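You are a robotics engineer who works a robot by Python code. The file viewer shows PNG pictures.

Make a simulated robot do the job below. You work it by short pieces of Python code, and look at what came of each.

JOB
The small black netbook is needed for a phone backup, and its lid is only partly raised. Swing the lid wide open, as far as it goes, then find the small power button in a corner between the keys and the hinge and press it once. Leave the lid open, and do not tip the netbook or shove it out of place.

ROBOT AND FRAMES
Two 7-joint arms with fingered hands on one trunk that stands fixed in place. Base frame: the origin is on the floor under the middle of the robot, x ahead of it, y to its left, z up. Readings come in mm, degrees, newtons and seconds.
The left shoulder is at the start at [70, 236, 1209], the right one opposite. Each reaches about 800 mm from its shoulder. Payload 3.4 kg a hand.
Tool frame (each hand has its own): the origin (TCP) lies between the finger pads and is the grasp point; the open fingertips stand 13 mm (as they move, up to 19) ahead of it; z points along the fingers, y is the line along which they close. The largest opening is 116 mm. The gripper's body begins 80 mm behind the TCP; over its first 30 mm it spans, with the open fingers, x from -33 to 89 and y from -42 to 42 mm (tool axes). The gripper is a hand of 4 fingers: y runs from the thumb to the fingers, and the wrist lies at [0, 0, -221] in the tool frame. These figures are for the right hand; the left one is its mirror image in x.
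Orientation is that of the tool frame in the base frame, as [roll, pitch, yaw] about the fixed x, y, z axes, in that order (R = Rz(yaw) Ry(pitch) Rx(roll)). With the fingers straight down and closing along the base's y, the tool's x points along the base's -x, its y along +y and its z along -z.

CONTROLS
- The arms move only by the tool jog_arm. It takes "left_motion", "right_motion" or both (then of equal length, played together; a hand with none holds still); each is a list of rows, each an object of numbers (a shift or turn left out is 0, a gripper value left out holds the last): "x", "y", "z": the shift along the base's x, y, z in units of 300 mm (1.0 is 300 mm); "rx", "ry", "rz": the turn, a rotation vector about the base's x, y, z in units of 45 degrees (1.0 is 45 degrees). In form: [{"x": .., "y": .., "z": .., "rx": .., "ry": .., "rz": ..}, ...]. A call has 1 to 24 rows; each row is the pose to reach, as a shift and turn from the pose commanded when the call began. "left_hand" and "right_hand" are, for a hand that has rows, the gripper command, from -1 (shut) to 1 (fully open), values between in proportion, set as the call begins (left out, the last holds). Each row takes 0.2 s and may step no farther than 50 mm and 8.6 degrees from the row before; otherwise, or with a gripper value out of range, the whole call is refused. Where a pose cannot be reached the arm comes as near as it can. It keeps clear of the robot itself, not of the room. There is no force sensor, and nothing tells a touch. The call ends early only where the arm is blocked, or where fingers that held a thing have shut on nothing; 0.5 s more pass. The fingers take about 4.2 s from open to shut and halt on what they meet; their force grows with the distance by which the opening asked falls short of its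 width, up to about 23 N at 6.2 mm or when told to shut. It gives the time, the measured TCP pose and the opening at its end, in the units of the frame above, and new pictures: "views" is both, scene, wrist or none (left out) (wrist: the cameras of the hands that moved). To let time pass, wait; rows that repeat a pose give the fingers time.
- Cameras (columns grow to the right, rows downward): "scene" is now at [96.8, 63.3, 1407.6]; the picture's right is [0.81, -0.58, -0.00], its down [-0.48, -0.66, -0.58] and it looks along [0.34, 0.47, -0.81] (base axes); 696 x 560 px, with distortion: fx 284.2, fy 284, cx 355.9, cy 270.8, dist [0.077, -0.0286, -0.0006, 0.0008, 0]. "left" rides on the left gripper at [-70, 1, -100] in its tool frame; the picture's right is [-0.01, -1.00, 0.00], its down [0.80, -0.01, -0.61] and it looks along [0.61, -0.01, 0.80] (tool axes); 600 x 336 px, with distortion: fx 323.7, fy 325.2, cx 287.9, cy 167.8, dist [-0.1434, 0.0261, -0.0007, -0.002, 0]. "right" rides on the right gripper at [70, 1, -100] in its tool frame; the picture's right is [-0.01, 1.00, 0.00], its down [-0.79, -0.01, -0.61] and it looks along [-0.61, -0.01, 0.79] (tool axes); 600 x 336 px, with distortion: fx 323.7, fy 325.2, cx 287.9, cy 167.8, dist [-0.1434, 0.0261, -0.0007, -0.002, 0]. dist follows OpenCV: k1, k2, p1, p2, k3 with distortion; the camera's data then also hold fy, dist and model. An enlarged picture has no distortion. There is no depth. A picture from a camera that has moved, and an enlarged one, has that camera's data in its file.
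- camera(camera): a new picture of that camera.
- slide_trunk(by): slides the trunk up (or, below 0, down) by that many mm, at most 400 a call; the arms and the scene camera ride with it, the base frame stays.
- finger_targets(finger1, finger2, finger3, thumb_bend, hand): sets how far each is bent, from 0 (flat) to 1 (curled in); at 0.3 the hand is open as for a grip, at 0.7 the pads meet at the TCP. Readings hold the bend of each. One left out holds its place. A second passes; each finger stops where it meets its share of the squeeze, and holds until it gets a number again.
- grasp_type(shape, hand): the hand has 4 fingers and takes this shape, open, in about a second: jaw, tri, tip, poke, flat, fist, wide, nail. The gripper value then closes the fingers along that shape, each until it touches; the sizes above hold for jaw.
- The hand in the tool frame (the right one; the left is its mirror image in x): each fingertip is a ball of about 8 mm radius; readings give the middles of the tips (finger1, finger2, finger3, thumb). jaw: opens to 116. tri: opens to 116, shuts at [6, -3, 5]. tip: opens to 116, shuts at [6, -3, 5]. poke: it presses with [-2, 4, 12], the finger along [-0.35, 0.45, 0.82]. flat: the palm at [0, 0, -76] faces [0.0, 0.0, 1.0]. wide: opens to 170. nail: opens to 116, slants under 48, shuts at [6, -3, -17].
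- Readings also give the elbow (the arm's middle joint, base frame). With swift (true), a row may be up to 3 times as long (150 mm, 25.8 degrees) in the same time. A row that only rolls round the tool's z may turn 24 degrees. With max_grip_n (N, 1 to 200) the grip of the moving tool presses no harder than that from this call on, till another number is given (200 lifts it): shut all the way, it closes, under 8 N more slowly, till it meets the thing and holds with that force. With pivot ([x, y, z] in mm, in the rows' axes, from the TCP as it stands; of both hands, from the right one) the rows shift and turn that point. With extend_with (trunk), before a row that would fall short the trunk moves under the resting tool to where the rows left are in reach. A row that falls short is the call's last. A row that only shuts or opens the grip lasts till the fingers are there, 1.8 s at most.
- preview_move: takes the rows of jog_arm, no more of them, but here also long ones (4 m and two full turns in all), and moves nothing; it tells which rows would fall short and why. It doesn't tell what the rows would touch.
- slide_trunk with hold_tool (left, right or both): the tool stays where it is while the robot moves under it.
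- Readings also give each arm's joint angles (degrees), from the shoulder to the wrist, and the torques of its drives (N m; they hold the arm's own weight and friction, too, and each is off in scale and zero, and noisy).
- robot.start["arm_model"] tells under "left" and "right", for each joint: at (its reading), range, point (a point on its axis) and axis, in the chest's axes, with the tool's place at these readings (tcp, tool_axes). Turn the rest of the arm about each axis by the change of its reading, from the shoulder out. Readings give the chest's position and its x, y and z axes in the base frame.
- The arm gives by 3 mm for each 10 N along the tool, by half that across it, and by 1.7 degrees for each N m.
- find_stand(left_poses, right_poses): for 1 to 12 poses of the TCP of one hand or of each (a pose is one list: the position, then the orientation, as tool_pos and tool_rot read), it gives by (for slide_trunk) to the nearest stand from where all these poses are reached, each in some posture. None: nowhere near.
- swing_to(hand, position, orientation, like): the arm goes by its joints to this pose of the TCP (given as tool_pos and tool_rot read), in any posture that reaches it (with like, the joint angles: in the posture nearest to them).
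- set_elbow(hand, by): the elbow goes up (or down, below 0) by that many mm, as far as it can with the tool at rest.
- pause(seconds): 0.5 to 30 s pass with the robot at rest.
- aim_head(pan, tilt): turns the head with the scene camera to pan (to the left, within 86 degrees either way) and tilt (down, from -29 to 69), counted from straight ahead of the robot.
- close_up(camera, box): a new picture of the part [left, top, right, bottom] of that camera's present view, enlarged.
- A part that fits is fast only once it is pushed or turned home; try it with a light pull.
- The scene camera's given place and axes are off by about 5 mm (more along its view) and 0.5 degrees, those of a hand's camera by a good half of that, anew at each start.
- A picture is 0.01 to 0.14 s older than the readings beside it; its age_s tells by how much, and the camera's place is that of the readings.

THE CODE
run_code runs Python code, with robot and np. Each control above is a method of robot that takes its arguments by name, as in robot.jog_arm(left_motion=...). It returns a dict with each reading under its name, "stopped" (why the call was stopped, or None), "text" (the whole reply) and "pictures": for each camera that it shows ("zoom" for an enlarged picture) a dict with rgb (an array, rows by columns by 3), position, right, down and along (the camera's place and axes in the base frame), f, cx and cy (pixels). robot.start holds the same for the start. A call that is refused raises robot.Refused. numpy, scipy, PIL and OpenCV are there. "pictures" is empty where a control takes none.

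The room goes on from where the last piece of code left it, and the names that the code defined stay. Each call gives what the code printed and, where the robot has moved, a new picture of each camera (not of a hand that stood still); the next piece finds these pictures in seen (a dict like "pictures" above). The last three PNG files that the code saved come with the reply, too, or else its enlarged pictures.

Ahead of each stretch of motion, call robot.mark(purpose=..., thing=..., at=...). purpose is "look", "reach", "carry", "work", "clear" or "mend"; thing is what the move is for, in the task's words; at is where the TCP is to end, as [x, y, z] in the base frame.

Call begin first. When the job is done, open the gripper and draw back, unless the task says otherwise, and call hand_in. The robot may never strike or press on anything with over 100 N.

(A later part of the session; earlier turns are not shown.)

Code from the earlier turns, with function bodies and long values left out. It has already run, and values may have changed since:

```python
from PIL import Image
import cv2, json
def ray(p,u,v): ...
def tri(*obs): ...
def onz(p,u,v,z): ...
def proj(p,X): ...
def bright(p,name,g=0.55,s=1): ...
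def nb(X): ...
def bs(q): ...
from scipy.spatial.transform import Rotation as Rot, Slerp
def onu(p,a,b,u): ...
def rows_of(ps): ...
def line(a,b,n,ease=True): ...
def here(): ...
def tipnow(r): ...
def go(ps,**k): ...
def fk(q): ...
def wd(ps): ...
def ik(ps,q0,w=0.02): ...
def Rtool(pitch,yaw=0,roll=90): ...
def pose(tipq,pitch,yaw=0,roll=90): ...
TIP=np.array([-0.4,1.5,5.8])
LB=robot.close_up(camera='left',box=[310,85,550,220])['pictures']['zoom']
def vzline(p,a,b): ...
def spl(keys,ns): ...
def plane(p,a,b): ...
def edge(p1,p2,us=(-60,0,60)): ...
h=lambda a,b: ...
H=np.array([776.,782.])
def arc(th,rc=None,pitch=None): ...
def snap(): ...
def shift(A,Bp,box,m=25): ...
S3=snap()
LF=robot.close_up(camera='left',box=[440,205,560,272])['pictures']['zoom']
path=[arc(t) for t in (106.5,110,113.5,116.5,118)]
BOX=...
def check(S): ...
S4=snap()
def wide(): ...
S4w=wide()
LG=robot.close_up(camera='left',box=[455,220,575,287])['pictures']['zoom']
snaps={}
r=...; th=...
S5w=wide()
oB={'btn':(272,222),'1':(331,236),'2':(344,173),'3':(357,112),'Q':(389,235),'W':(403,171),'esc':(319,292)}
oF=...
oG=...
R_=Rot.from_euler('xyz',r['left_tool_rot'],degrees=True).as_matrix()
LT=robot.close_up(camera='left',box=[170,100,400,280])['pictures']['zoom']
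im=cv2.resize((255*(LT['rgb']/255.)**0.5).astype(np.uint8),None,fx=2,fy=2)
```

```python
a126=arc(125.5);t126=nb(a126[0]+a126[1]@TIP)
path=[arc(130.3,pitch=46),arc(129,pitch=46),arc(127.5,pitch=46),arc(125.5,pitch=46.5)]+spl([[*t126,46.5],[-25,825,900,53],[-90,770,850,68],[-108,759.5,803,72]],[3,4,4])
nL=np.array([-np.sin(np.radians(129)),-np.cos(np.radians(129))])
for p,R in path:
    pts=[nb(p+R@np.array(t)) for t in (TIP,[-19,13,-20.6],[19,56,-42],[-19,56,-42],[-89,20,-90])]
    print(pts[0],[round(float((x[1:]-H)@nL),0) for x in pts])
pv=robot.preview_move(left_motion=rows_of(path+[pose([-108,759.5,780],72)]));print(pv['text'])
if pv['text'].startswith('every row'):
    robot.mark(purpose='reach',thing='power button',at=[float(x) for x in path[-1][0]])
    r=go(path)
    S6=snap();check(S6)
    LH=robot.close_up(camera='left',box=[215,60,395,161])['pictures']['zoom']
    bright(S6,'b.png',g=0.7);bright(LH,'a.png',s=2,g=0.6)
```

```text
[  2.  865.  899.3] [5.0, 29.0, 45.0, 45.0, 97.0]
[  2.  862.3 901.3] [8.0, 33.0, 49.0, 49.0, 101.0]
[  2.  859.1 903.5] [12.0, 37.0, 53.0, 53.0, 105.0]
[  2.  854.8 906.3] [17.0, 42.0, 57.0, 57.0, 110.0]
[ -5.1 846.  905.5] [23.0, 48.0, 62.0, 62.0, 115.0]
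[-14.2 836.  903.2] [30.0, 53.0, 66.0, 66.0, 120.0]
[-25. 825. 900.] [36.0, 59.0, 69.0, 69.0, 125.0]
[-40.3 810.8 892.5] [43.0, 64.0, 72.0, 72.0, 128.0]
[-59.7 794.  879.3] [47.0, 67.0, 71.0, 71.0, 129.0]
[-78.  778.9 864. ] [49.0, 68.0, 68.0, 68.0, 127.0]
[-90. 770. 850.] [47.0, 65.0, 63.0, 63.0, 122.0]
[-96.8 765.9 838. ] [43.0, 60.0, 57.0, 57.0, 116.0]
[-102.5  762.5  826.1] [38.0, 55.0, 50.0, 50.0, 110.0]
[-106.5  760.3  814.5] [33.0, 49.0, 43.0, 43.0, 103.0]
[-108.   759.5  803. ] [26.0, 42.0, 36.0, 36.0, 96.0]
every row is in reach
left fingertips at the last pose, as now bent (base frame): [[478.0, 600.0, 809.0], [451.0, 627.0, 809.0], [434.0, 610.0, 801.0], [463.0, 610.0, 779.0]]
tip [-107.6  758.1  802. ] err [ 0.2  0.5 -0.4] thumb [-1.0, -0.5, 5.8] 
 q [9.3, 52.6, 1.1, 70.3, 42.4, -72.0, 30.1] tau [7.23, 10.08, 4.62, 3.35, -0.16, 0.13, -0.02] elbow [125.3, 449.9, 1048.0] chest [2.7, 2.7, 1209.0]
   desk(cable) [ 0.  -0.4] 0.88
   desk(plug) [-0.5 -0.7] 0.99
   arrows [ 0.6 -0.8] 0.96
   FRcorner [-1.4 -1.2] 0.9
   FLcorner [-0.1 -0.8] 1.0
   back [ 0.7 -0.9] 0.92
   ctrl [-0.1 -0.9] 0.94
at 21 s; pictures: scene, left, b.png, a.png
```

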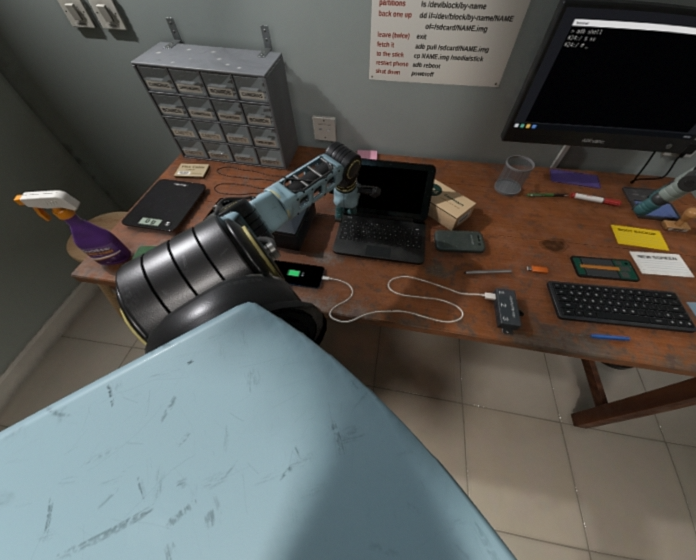

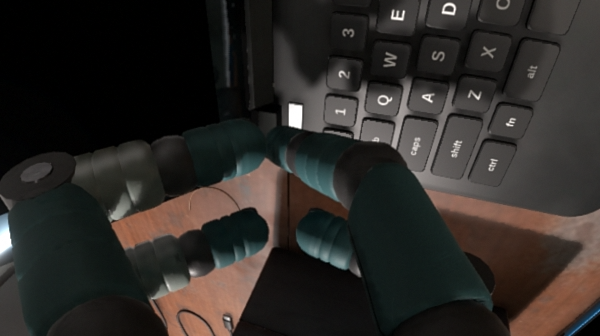

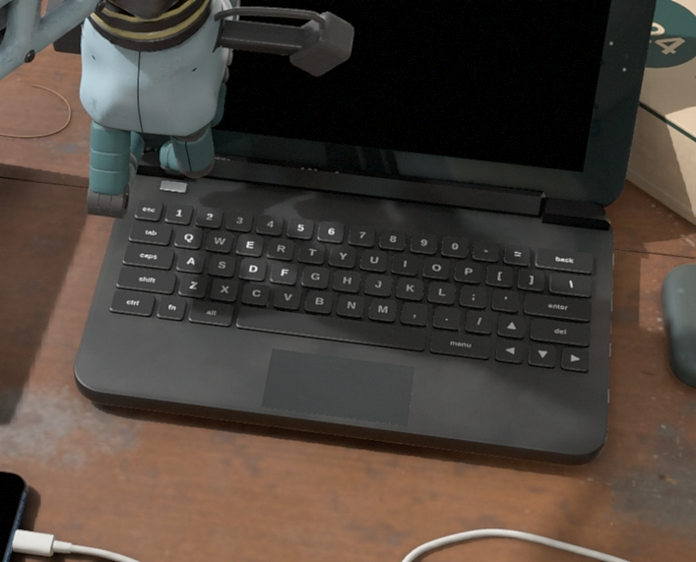

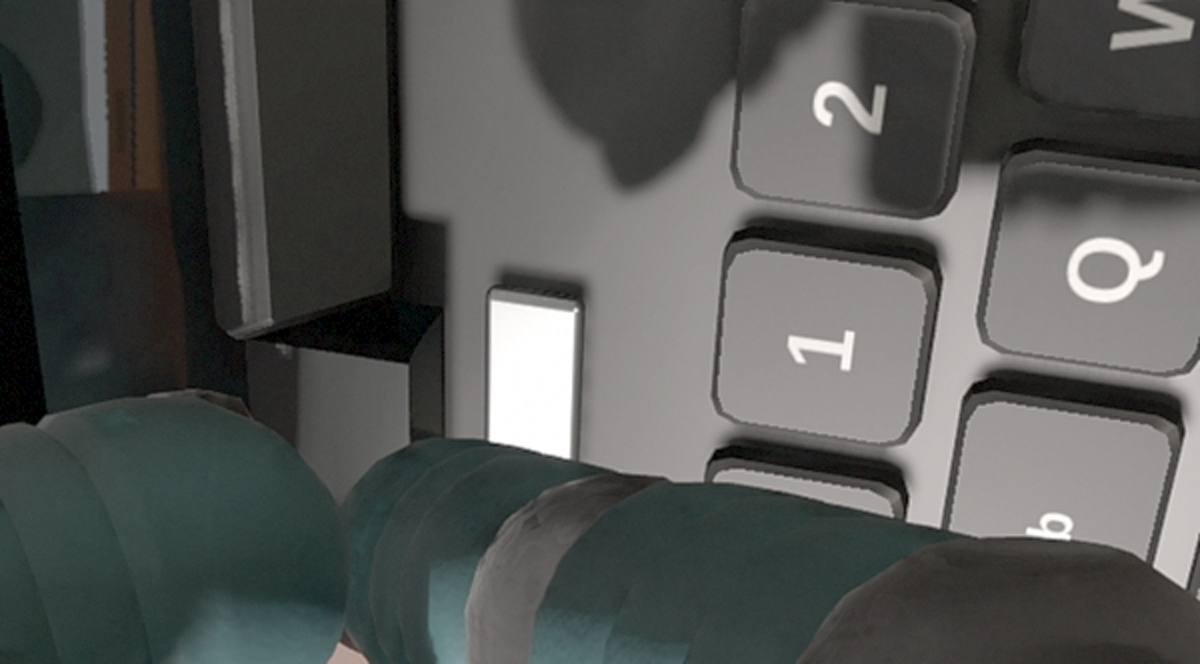

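```python
oH={'1':(822,350),'2':(850,108),'Q':(1108,270),'b1':(490,300),'b2':(574,311),'hingeTop':(409,363),'hingeFoot':(443,307)}
for k in oH:
    obs=[(LH,*h(*oH[k])),(LF,*h(*oF[k])),(LG,*h(*oG[k]))]
    if k in oB: obs.append((LB,*h(*oB[k])))
    X,e=tri(*obs);print(k,nb(X),e,'z779',nb(onz(*obs[0],779)))
L5=seen['left']
for k,uv in {'3':(349,32),'X':(488,52),'ctrl':(493,164),'1':(340,111)}.items():
    print(k,nb(onz(L5,*uv,779)))
S7=robot.close_up(camera='scene',box=[330,195,370,227])['pictures']['zoom']
im=cv2.resize((255*(S7['rgb']/255.)**0.5).astype(np.uint8),None,fx=1.5,fy=1.5)
R_=Rot.from_euler('xyz',r['left_tool_rot'],degrees=True).as_matrix()
for t in r['left_fingertips']:
    X=np.array(r['left_tool_pos'])+R_@np.array(t);c=proj(S7,X)[0]*1.5;rad=1.5*S7['f']*8/((X-S7['position'])@S7['along'])
    cv2.circle(im,(int(c[0]),int(c[1])),int(rad),(255,0,0),1)
c=proj(S7,bs([[-116,759.5,779],[-102.4,759.5,779],[-102.4,765.5,779],[-116,765.5,779]]))*1.5
cv2.polylines(im,[c.astype(np.int32)],True,(0,255,0),1)
Image.fromarray(im).save('a.png')
LT=robot.close_up(camera='left',box=[170,90,400,270])['pictures']['zoom']
im=cv2.resize((255*(LT['rgb']/255.)**0.5).astype(np.uint8),None,fx=2,fy=2)
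for t in r['left_fingertips']:
    X=np.array(r['left_tool_pos'])+R_@np.array(t);c=proj(LT,X)[0]*2;rad=2*LT['f']*8/((X-LT['position'])@LT['along'])
    cv2.circle(im,(int(c[0]),int(c[1])),int(rad),(255,0,0),1)
c=proj(LT,bs([[-116,759.5,779],[-102.4,759.5,779],[-102.4,765.5,779],[-116,765.5,779]]))*2
cv2.polylines(im,[c.astype(np.int32)],True,(0,255,0),1)
Image.fromarray(im).save('b.png')
print(r['left_fingertips'])
```

```text
1 [-103.4  742.8  779. ] [0.7, 0.8, 0.3, 0.1] z779 [-103.6  743.4  779. ]
2 [-86.3 742.9 779.4] [0.7, 0.7, 0.5, 0.5] z779 [-86.9 743.5 779. ]
Q [-94.8 725.8 779.1] [0.7, 0.7, 0.5, 0.4] z779 [-95.2 726.4 779. ]
b1 [-103.4  766.1  778.6] [0.8, 0.9, 0.3] z779 [-103.6  766.7  779. ]
b2 [-103.4  760.1  778.7] [0.6, 0.9, 0.5] z779 [-103.5  760.7  779. ]
hingeTop [-105.6  769.9  785.5] [0.5, 0.7, 0.3] z779 [-109.5  772.8  779. ]
hingeFoot [-108.3  772.   767.8] [2.6, 1.5, 1.8] z779 [-104.7  770.2  779. ]
3 [-70.  743.4 779. ]
X [-70.2 693.  779. ]
ctrl [-115.2  675.7  779. ]
1 [-103.2  743.7  779. ]
[[-19.2, 13.1, -20.6], [18.4, 13.9, -20.8], [19.7, -13.1, -21.1], [-1.0, -0.5, 5.8]]
at 21 s; pictures: a.png, b.png
```

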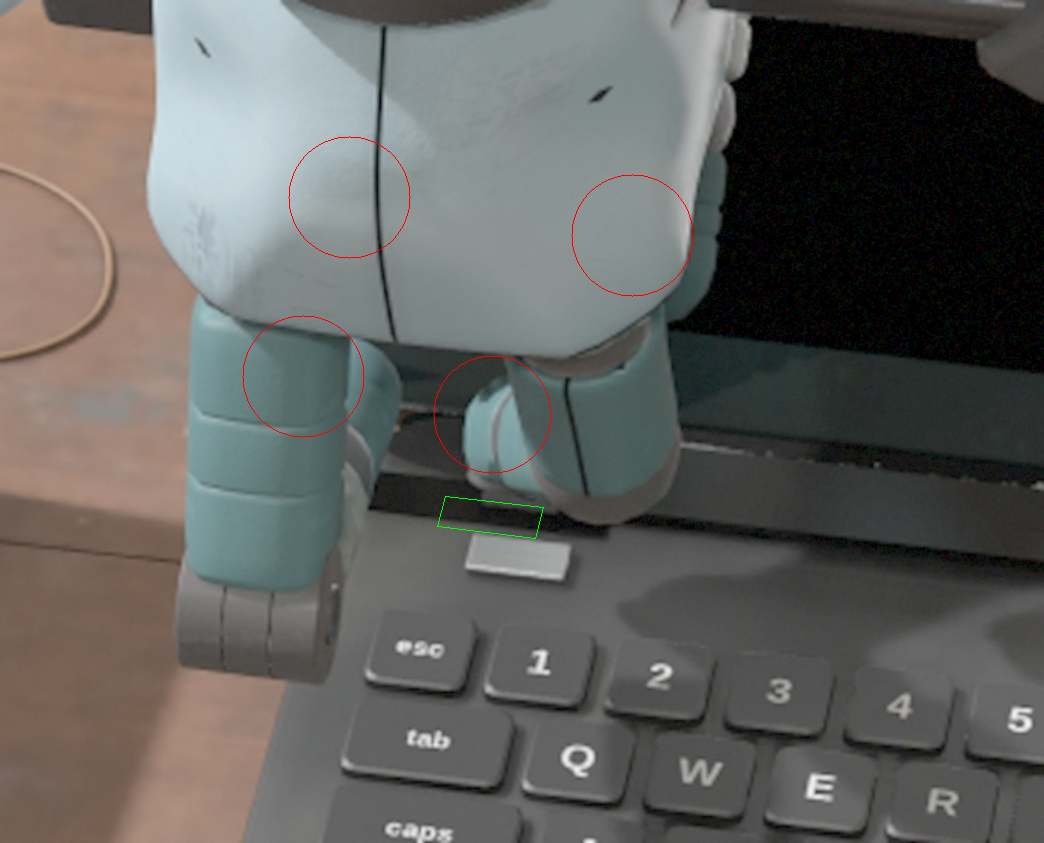

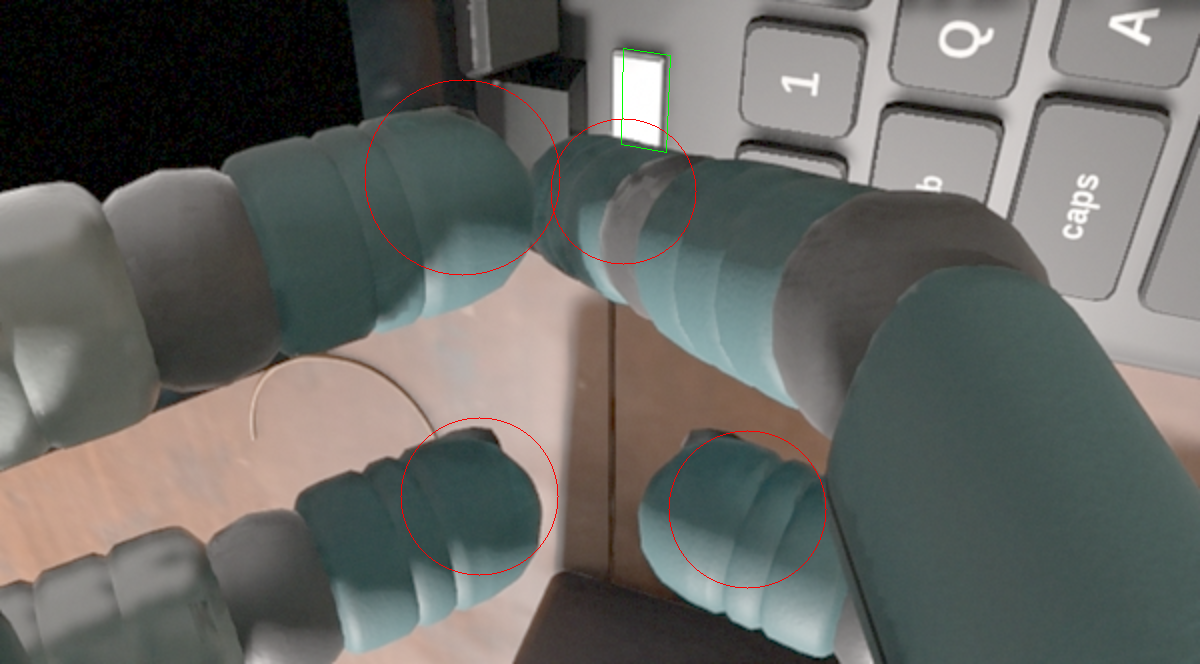

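```python
c=robot.camera(camera='left');print(c['text'])
Lc=c['pictures']['left']
for p in (LT,LH,L5,Lc):
    print(R_.T@(p['position']-np.array(r['left_tool_pos'])),1000*R_.T@p['right'],1000*R_.T@p['along'],p['cx'],p['cy'],p['f'],nb(p['position']))
# thumb ball as seen
o,d=ray(LT,602/2,208/2);X=o+d*np.linalg.norm(np.array([-1,-.5,5.8])-[-70,1,-100]);print('thumb seen',nb(X),'read',tipnow(r))
```

```text
taken
[ -69.6    1.7 -100.6] [   -9.2 -1000.     -0. ] [608.2  -5.6 793.8] 304.8 142.6 581.2 [-39.  727.  903.9]
[ -69.6    1.7 -100.6] [   -9.2 -1000.     -0. ] [608.2  -5.6 793.8] 241.7 353.4 1030.9 [-39.  727.  903.9]
[ -69.6    1.7 -100.6] [   -9.2 -1000.     -0. ] [608.2  -5.6 793.8] 287.9 167.8 323.7 [-39.  727.  903.9]
[ -69.6    1.7 -100.6] [   -9.2 -1000.     -0. ] [608.2  -5.6 793.8] 287.9 167.8 323.7 [-39.  727.  903.9]
thumb seen [-108.9  759.9  804. ] read [-107.6  758.1  802. ]
at 21 s; pictures: none, as the robot has not moved
```

```python
path=[pose([-108.8,760.2,797],72),pose([-109.3,760.5,791],72),pose([-109.3,760.5,787],72),pose([-109.3,760.5,784.3],72),pose([-109.3,760.5,782],72)]
robot.mark(purpose='work',thing='power button',at=[float(x) for x in path[-1][0]])
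r=go(path)
LI=robot.close_up(camera='left',box=[215,60,395,161])['pictures']['zoom']
S8=robot.close_up(camera='scene',box=[330,195,370,227])['pictures']['zoom']
bright(LI,'a.png',s=2,g=0.6);bright(S8,'b.png',g=0.6)
```

```text
tip [-107.3  761.   786.5] err [ 1.2 -0.7  3. ] thumb [-1.0, 2.0, 4.4] 
 q [10.5, 51.0, -0.2, 66.7, 41.5, -69.2, 28.7] tau [5.99, 7.99, 3.52, 1.73, -0.22, 0.14, -0.06] elbow [129.8, 448.4, 1043.5] chest [2.7, 0.9, 1208.1]
at 22 s; pictures: scene, left, a.png, b.png
```

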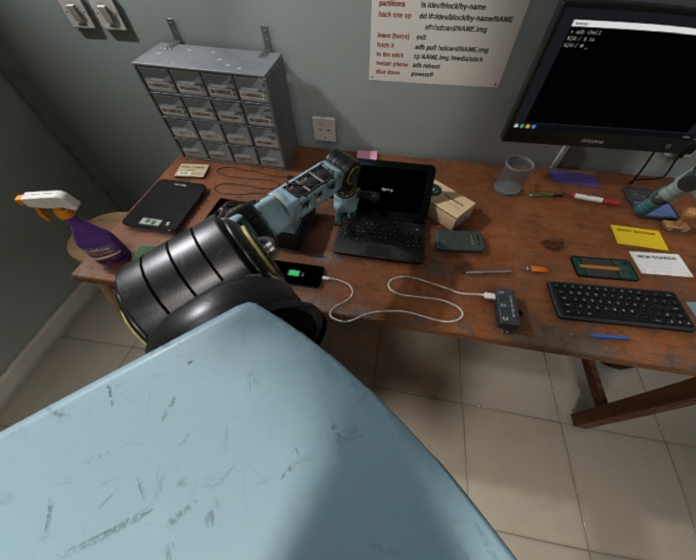

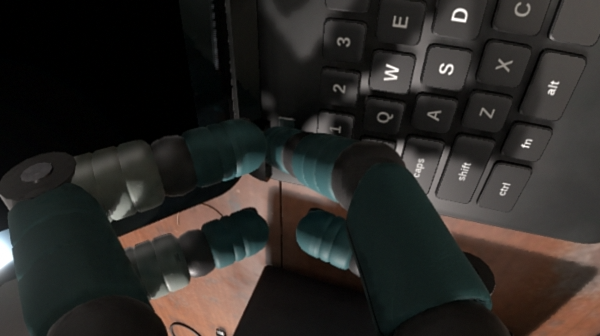

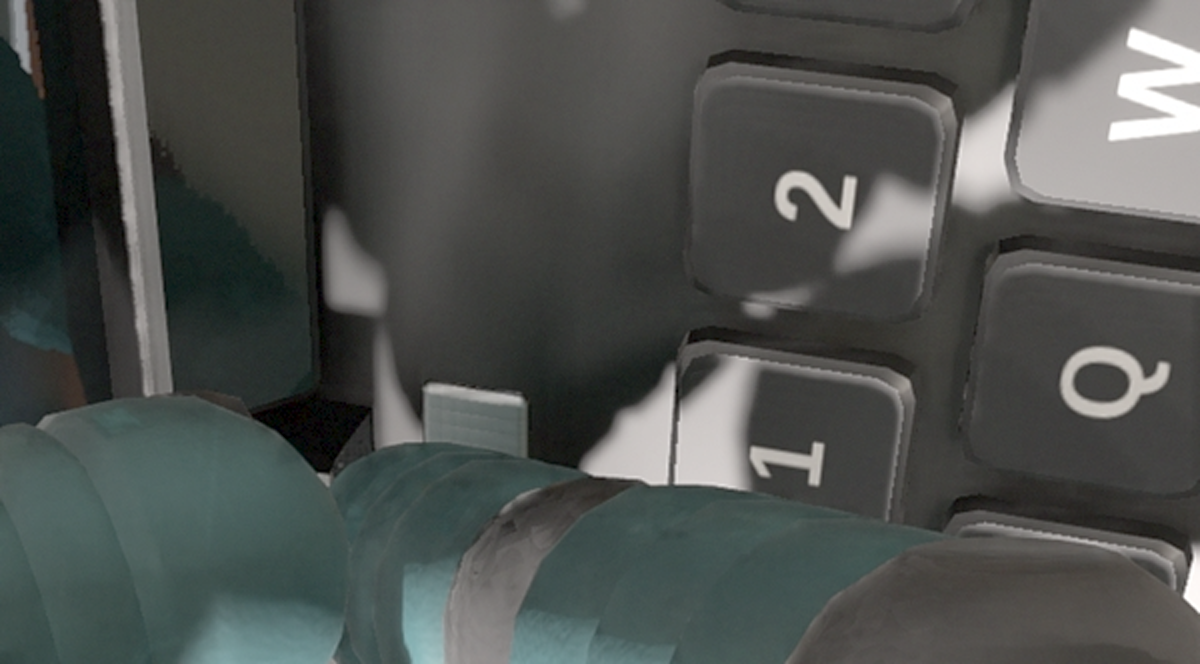

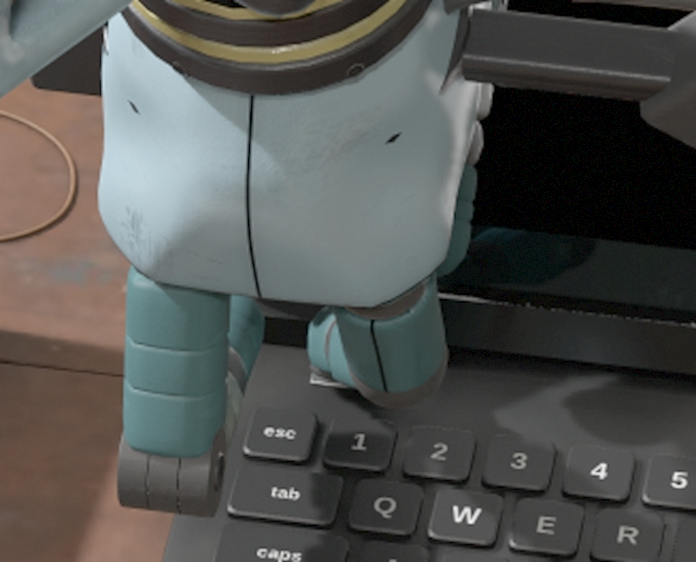

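```python
path=[pose([-109.3,760,792],72),pose([-109.5,758,808],72)]+spl([[-109.5,758,808,72],[-125,730,880,70],[-165,670,980,65]],[3,5])
robot.mark(purpose='clear',thing='power button',at=[float(x) for x in path[-1][0]])
r=go(path)
r=robot.grasp_type(shape='jaw',hand='left');print(r['left_grip_width'],r['left_tool_pos'])
S9=snap();check(S9)
S9w=wide();bright(S9w,'a.png',g=0.7)
Z9=robot.close_up(camera='scene',box=[240,130,520,350])['pictures']['zoom'];bright(Z9,'b.png',g=1)
```

```text
tip [-164.5  671.7  979.2] err [ 1.3  1.  -0.3] thumb [-0.6, 1.3, 6.3] 
 q [-27.3, 50.8, 49.7, 115.3, 47.4, -95.8, 33.5] tau [3.15, 8.79, 5.05, 2.25, -0.18, 0.18, -0.01] elbow [13.2, 460.5, 1060.5] chest [2.2, 2.2, 1209.7]
115.0 [358.2, 588.4, 984.2]
   desk(cable) [1.9 1. ] 0.81
   desk(plug) [1.4 0.6] 0.99
   arrows [0.8 0.7] 0.92
   FRcorner [0.4 0.8] 0.99
   FLcorner [1.3 0.6] 1.0
   back [0.9 0.7] 0.98
   ctrl [0.8 0.5] 0.97
at 25 s; pictures: scene, left, a.png, b.png
```

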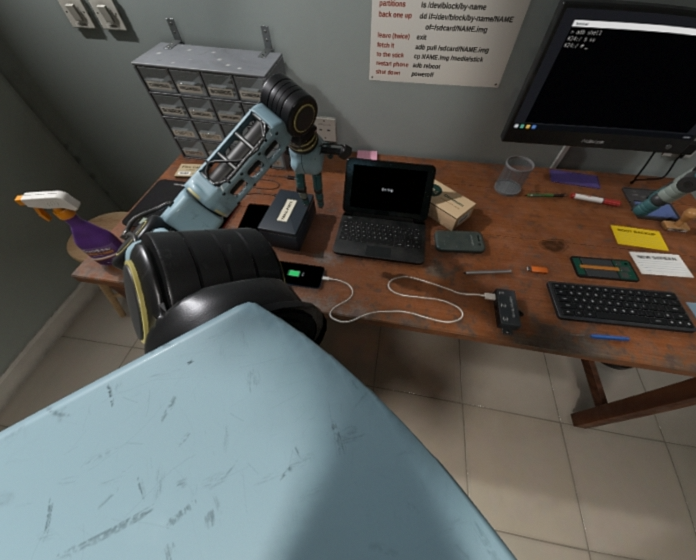

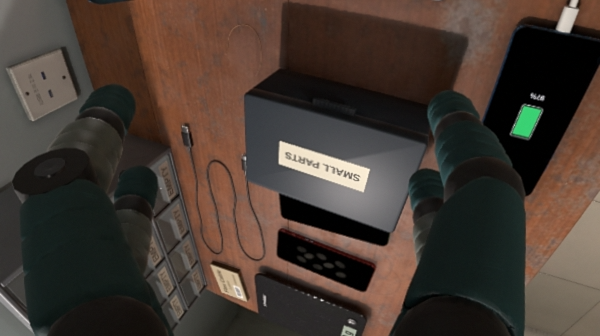

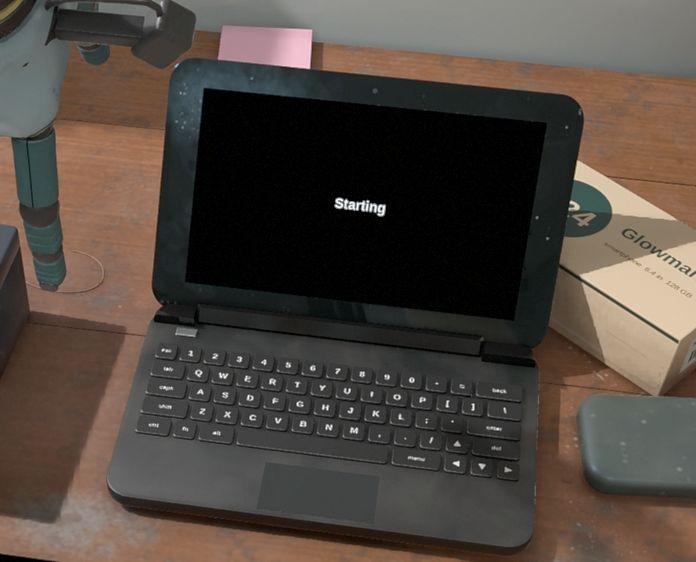

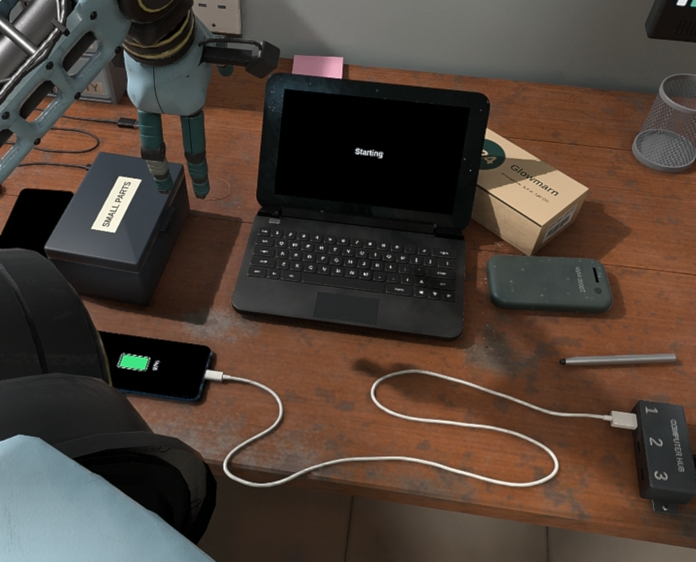

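```python
def edge_x(S,rows=(64,84)):
    g=S['rgb'][rows[0]:rows[1],620:665,0].astype(float).mean(0)
    mid=(g[:5].mean()+g[-5:].mean())/2;i=np.argmax(g>mid)
    return 620+i-1+(mid-g[i-1])/(g[i]-g[i-1])
for nm,S in [('104',S3),('118',S4),*[(str(k),v) for k,v in snaps.items()],('hover',S6),('end',S9)]:
    print(nm,round(edge_x(S)-shift(S4,S,(655,5,692,60),m=4)[0][0],2))
```

```text
104 650.05
118 645.8
122.5 644.38
127.0 642.99
131.5 642.0
hover 642.77
end 643.02
at 25 s; pictures: none, as the robot has not moved
```

Request:
hand_in()

```text
Handed in.
```

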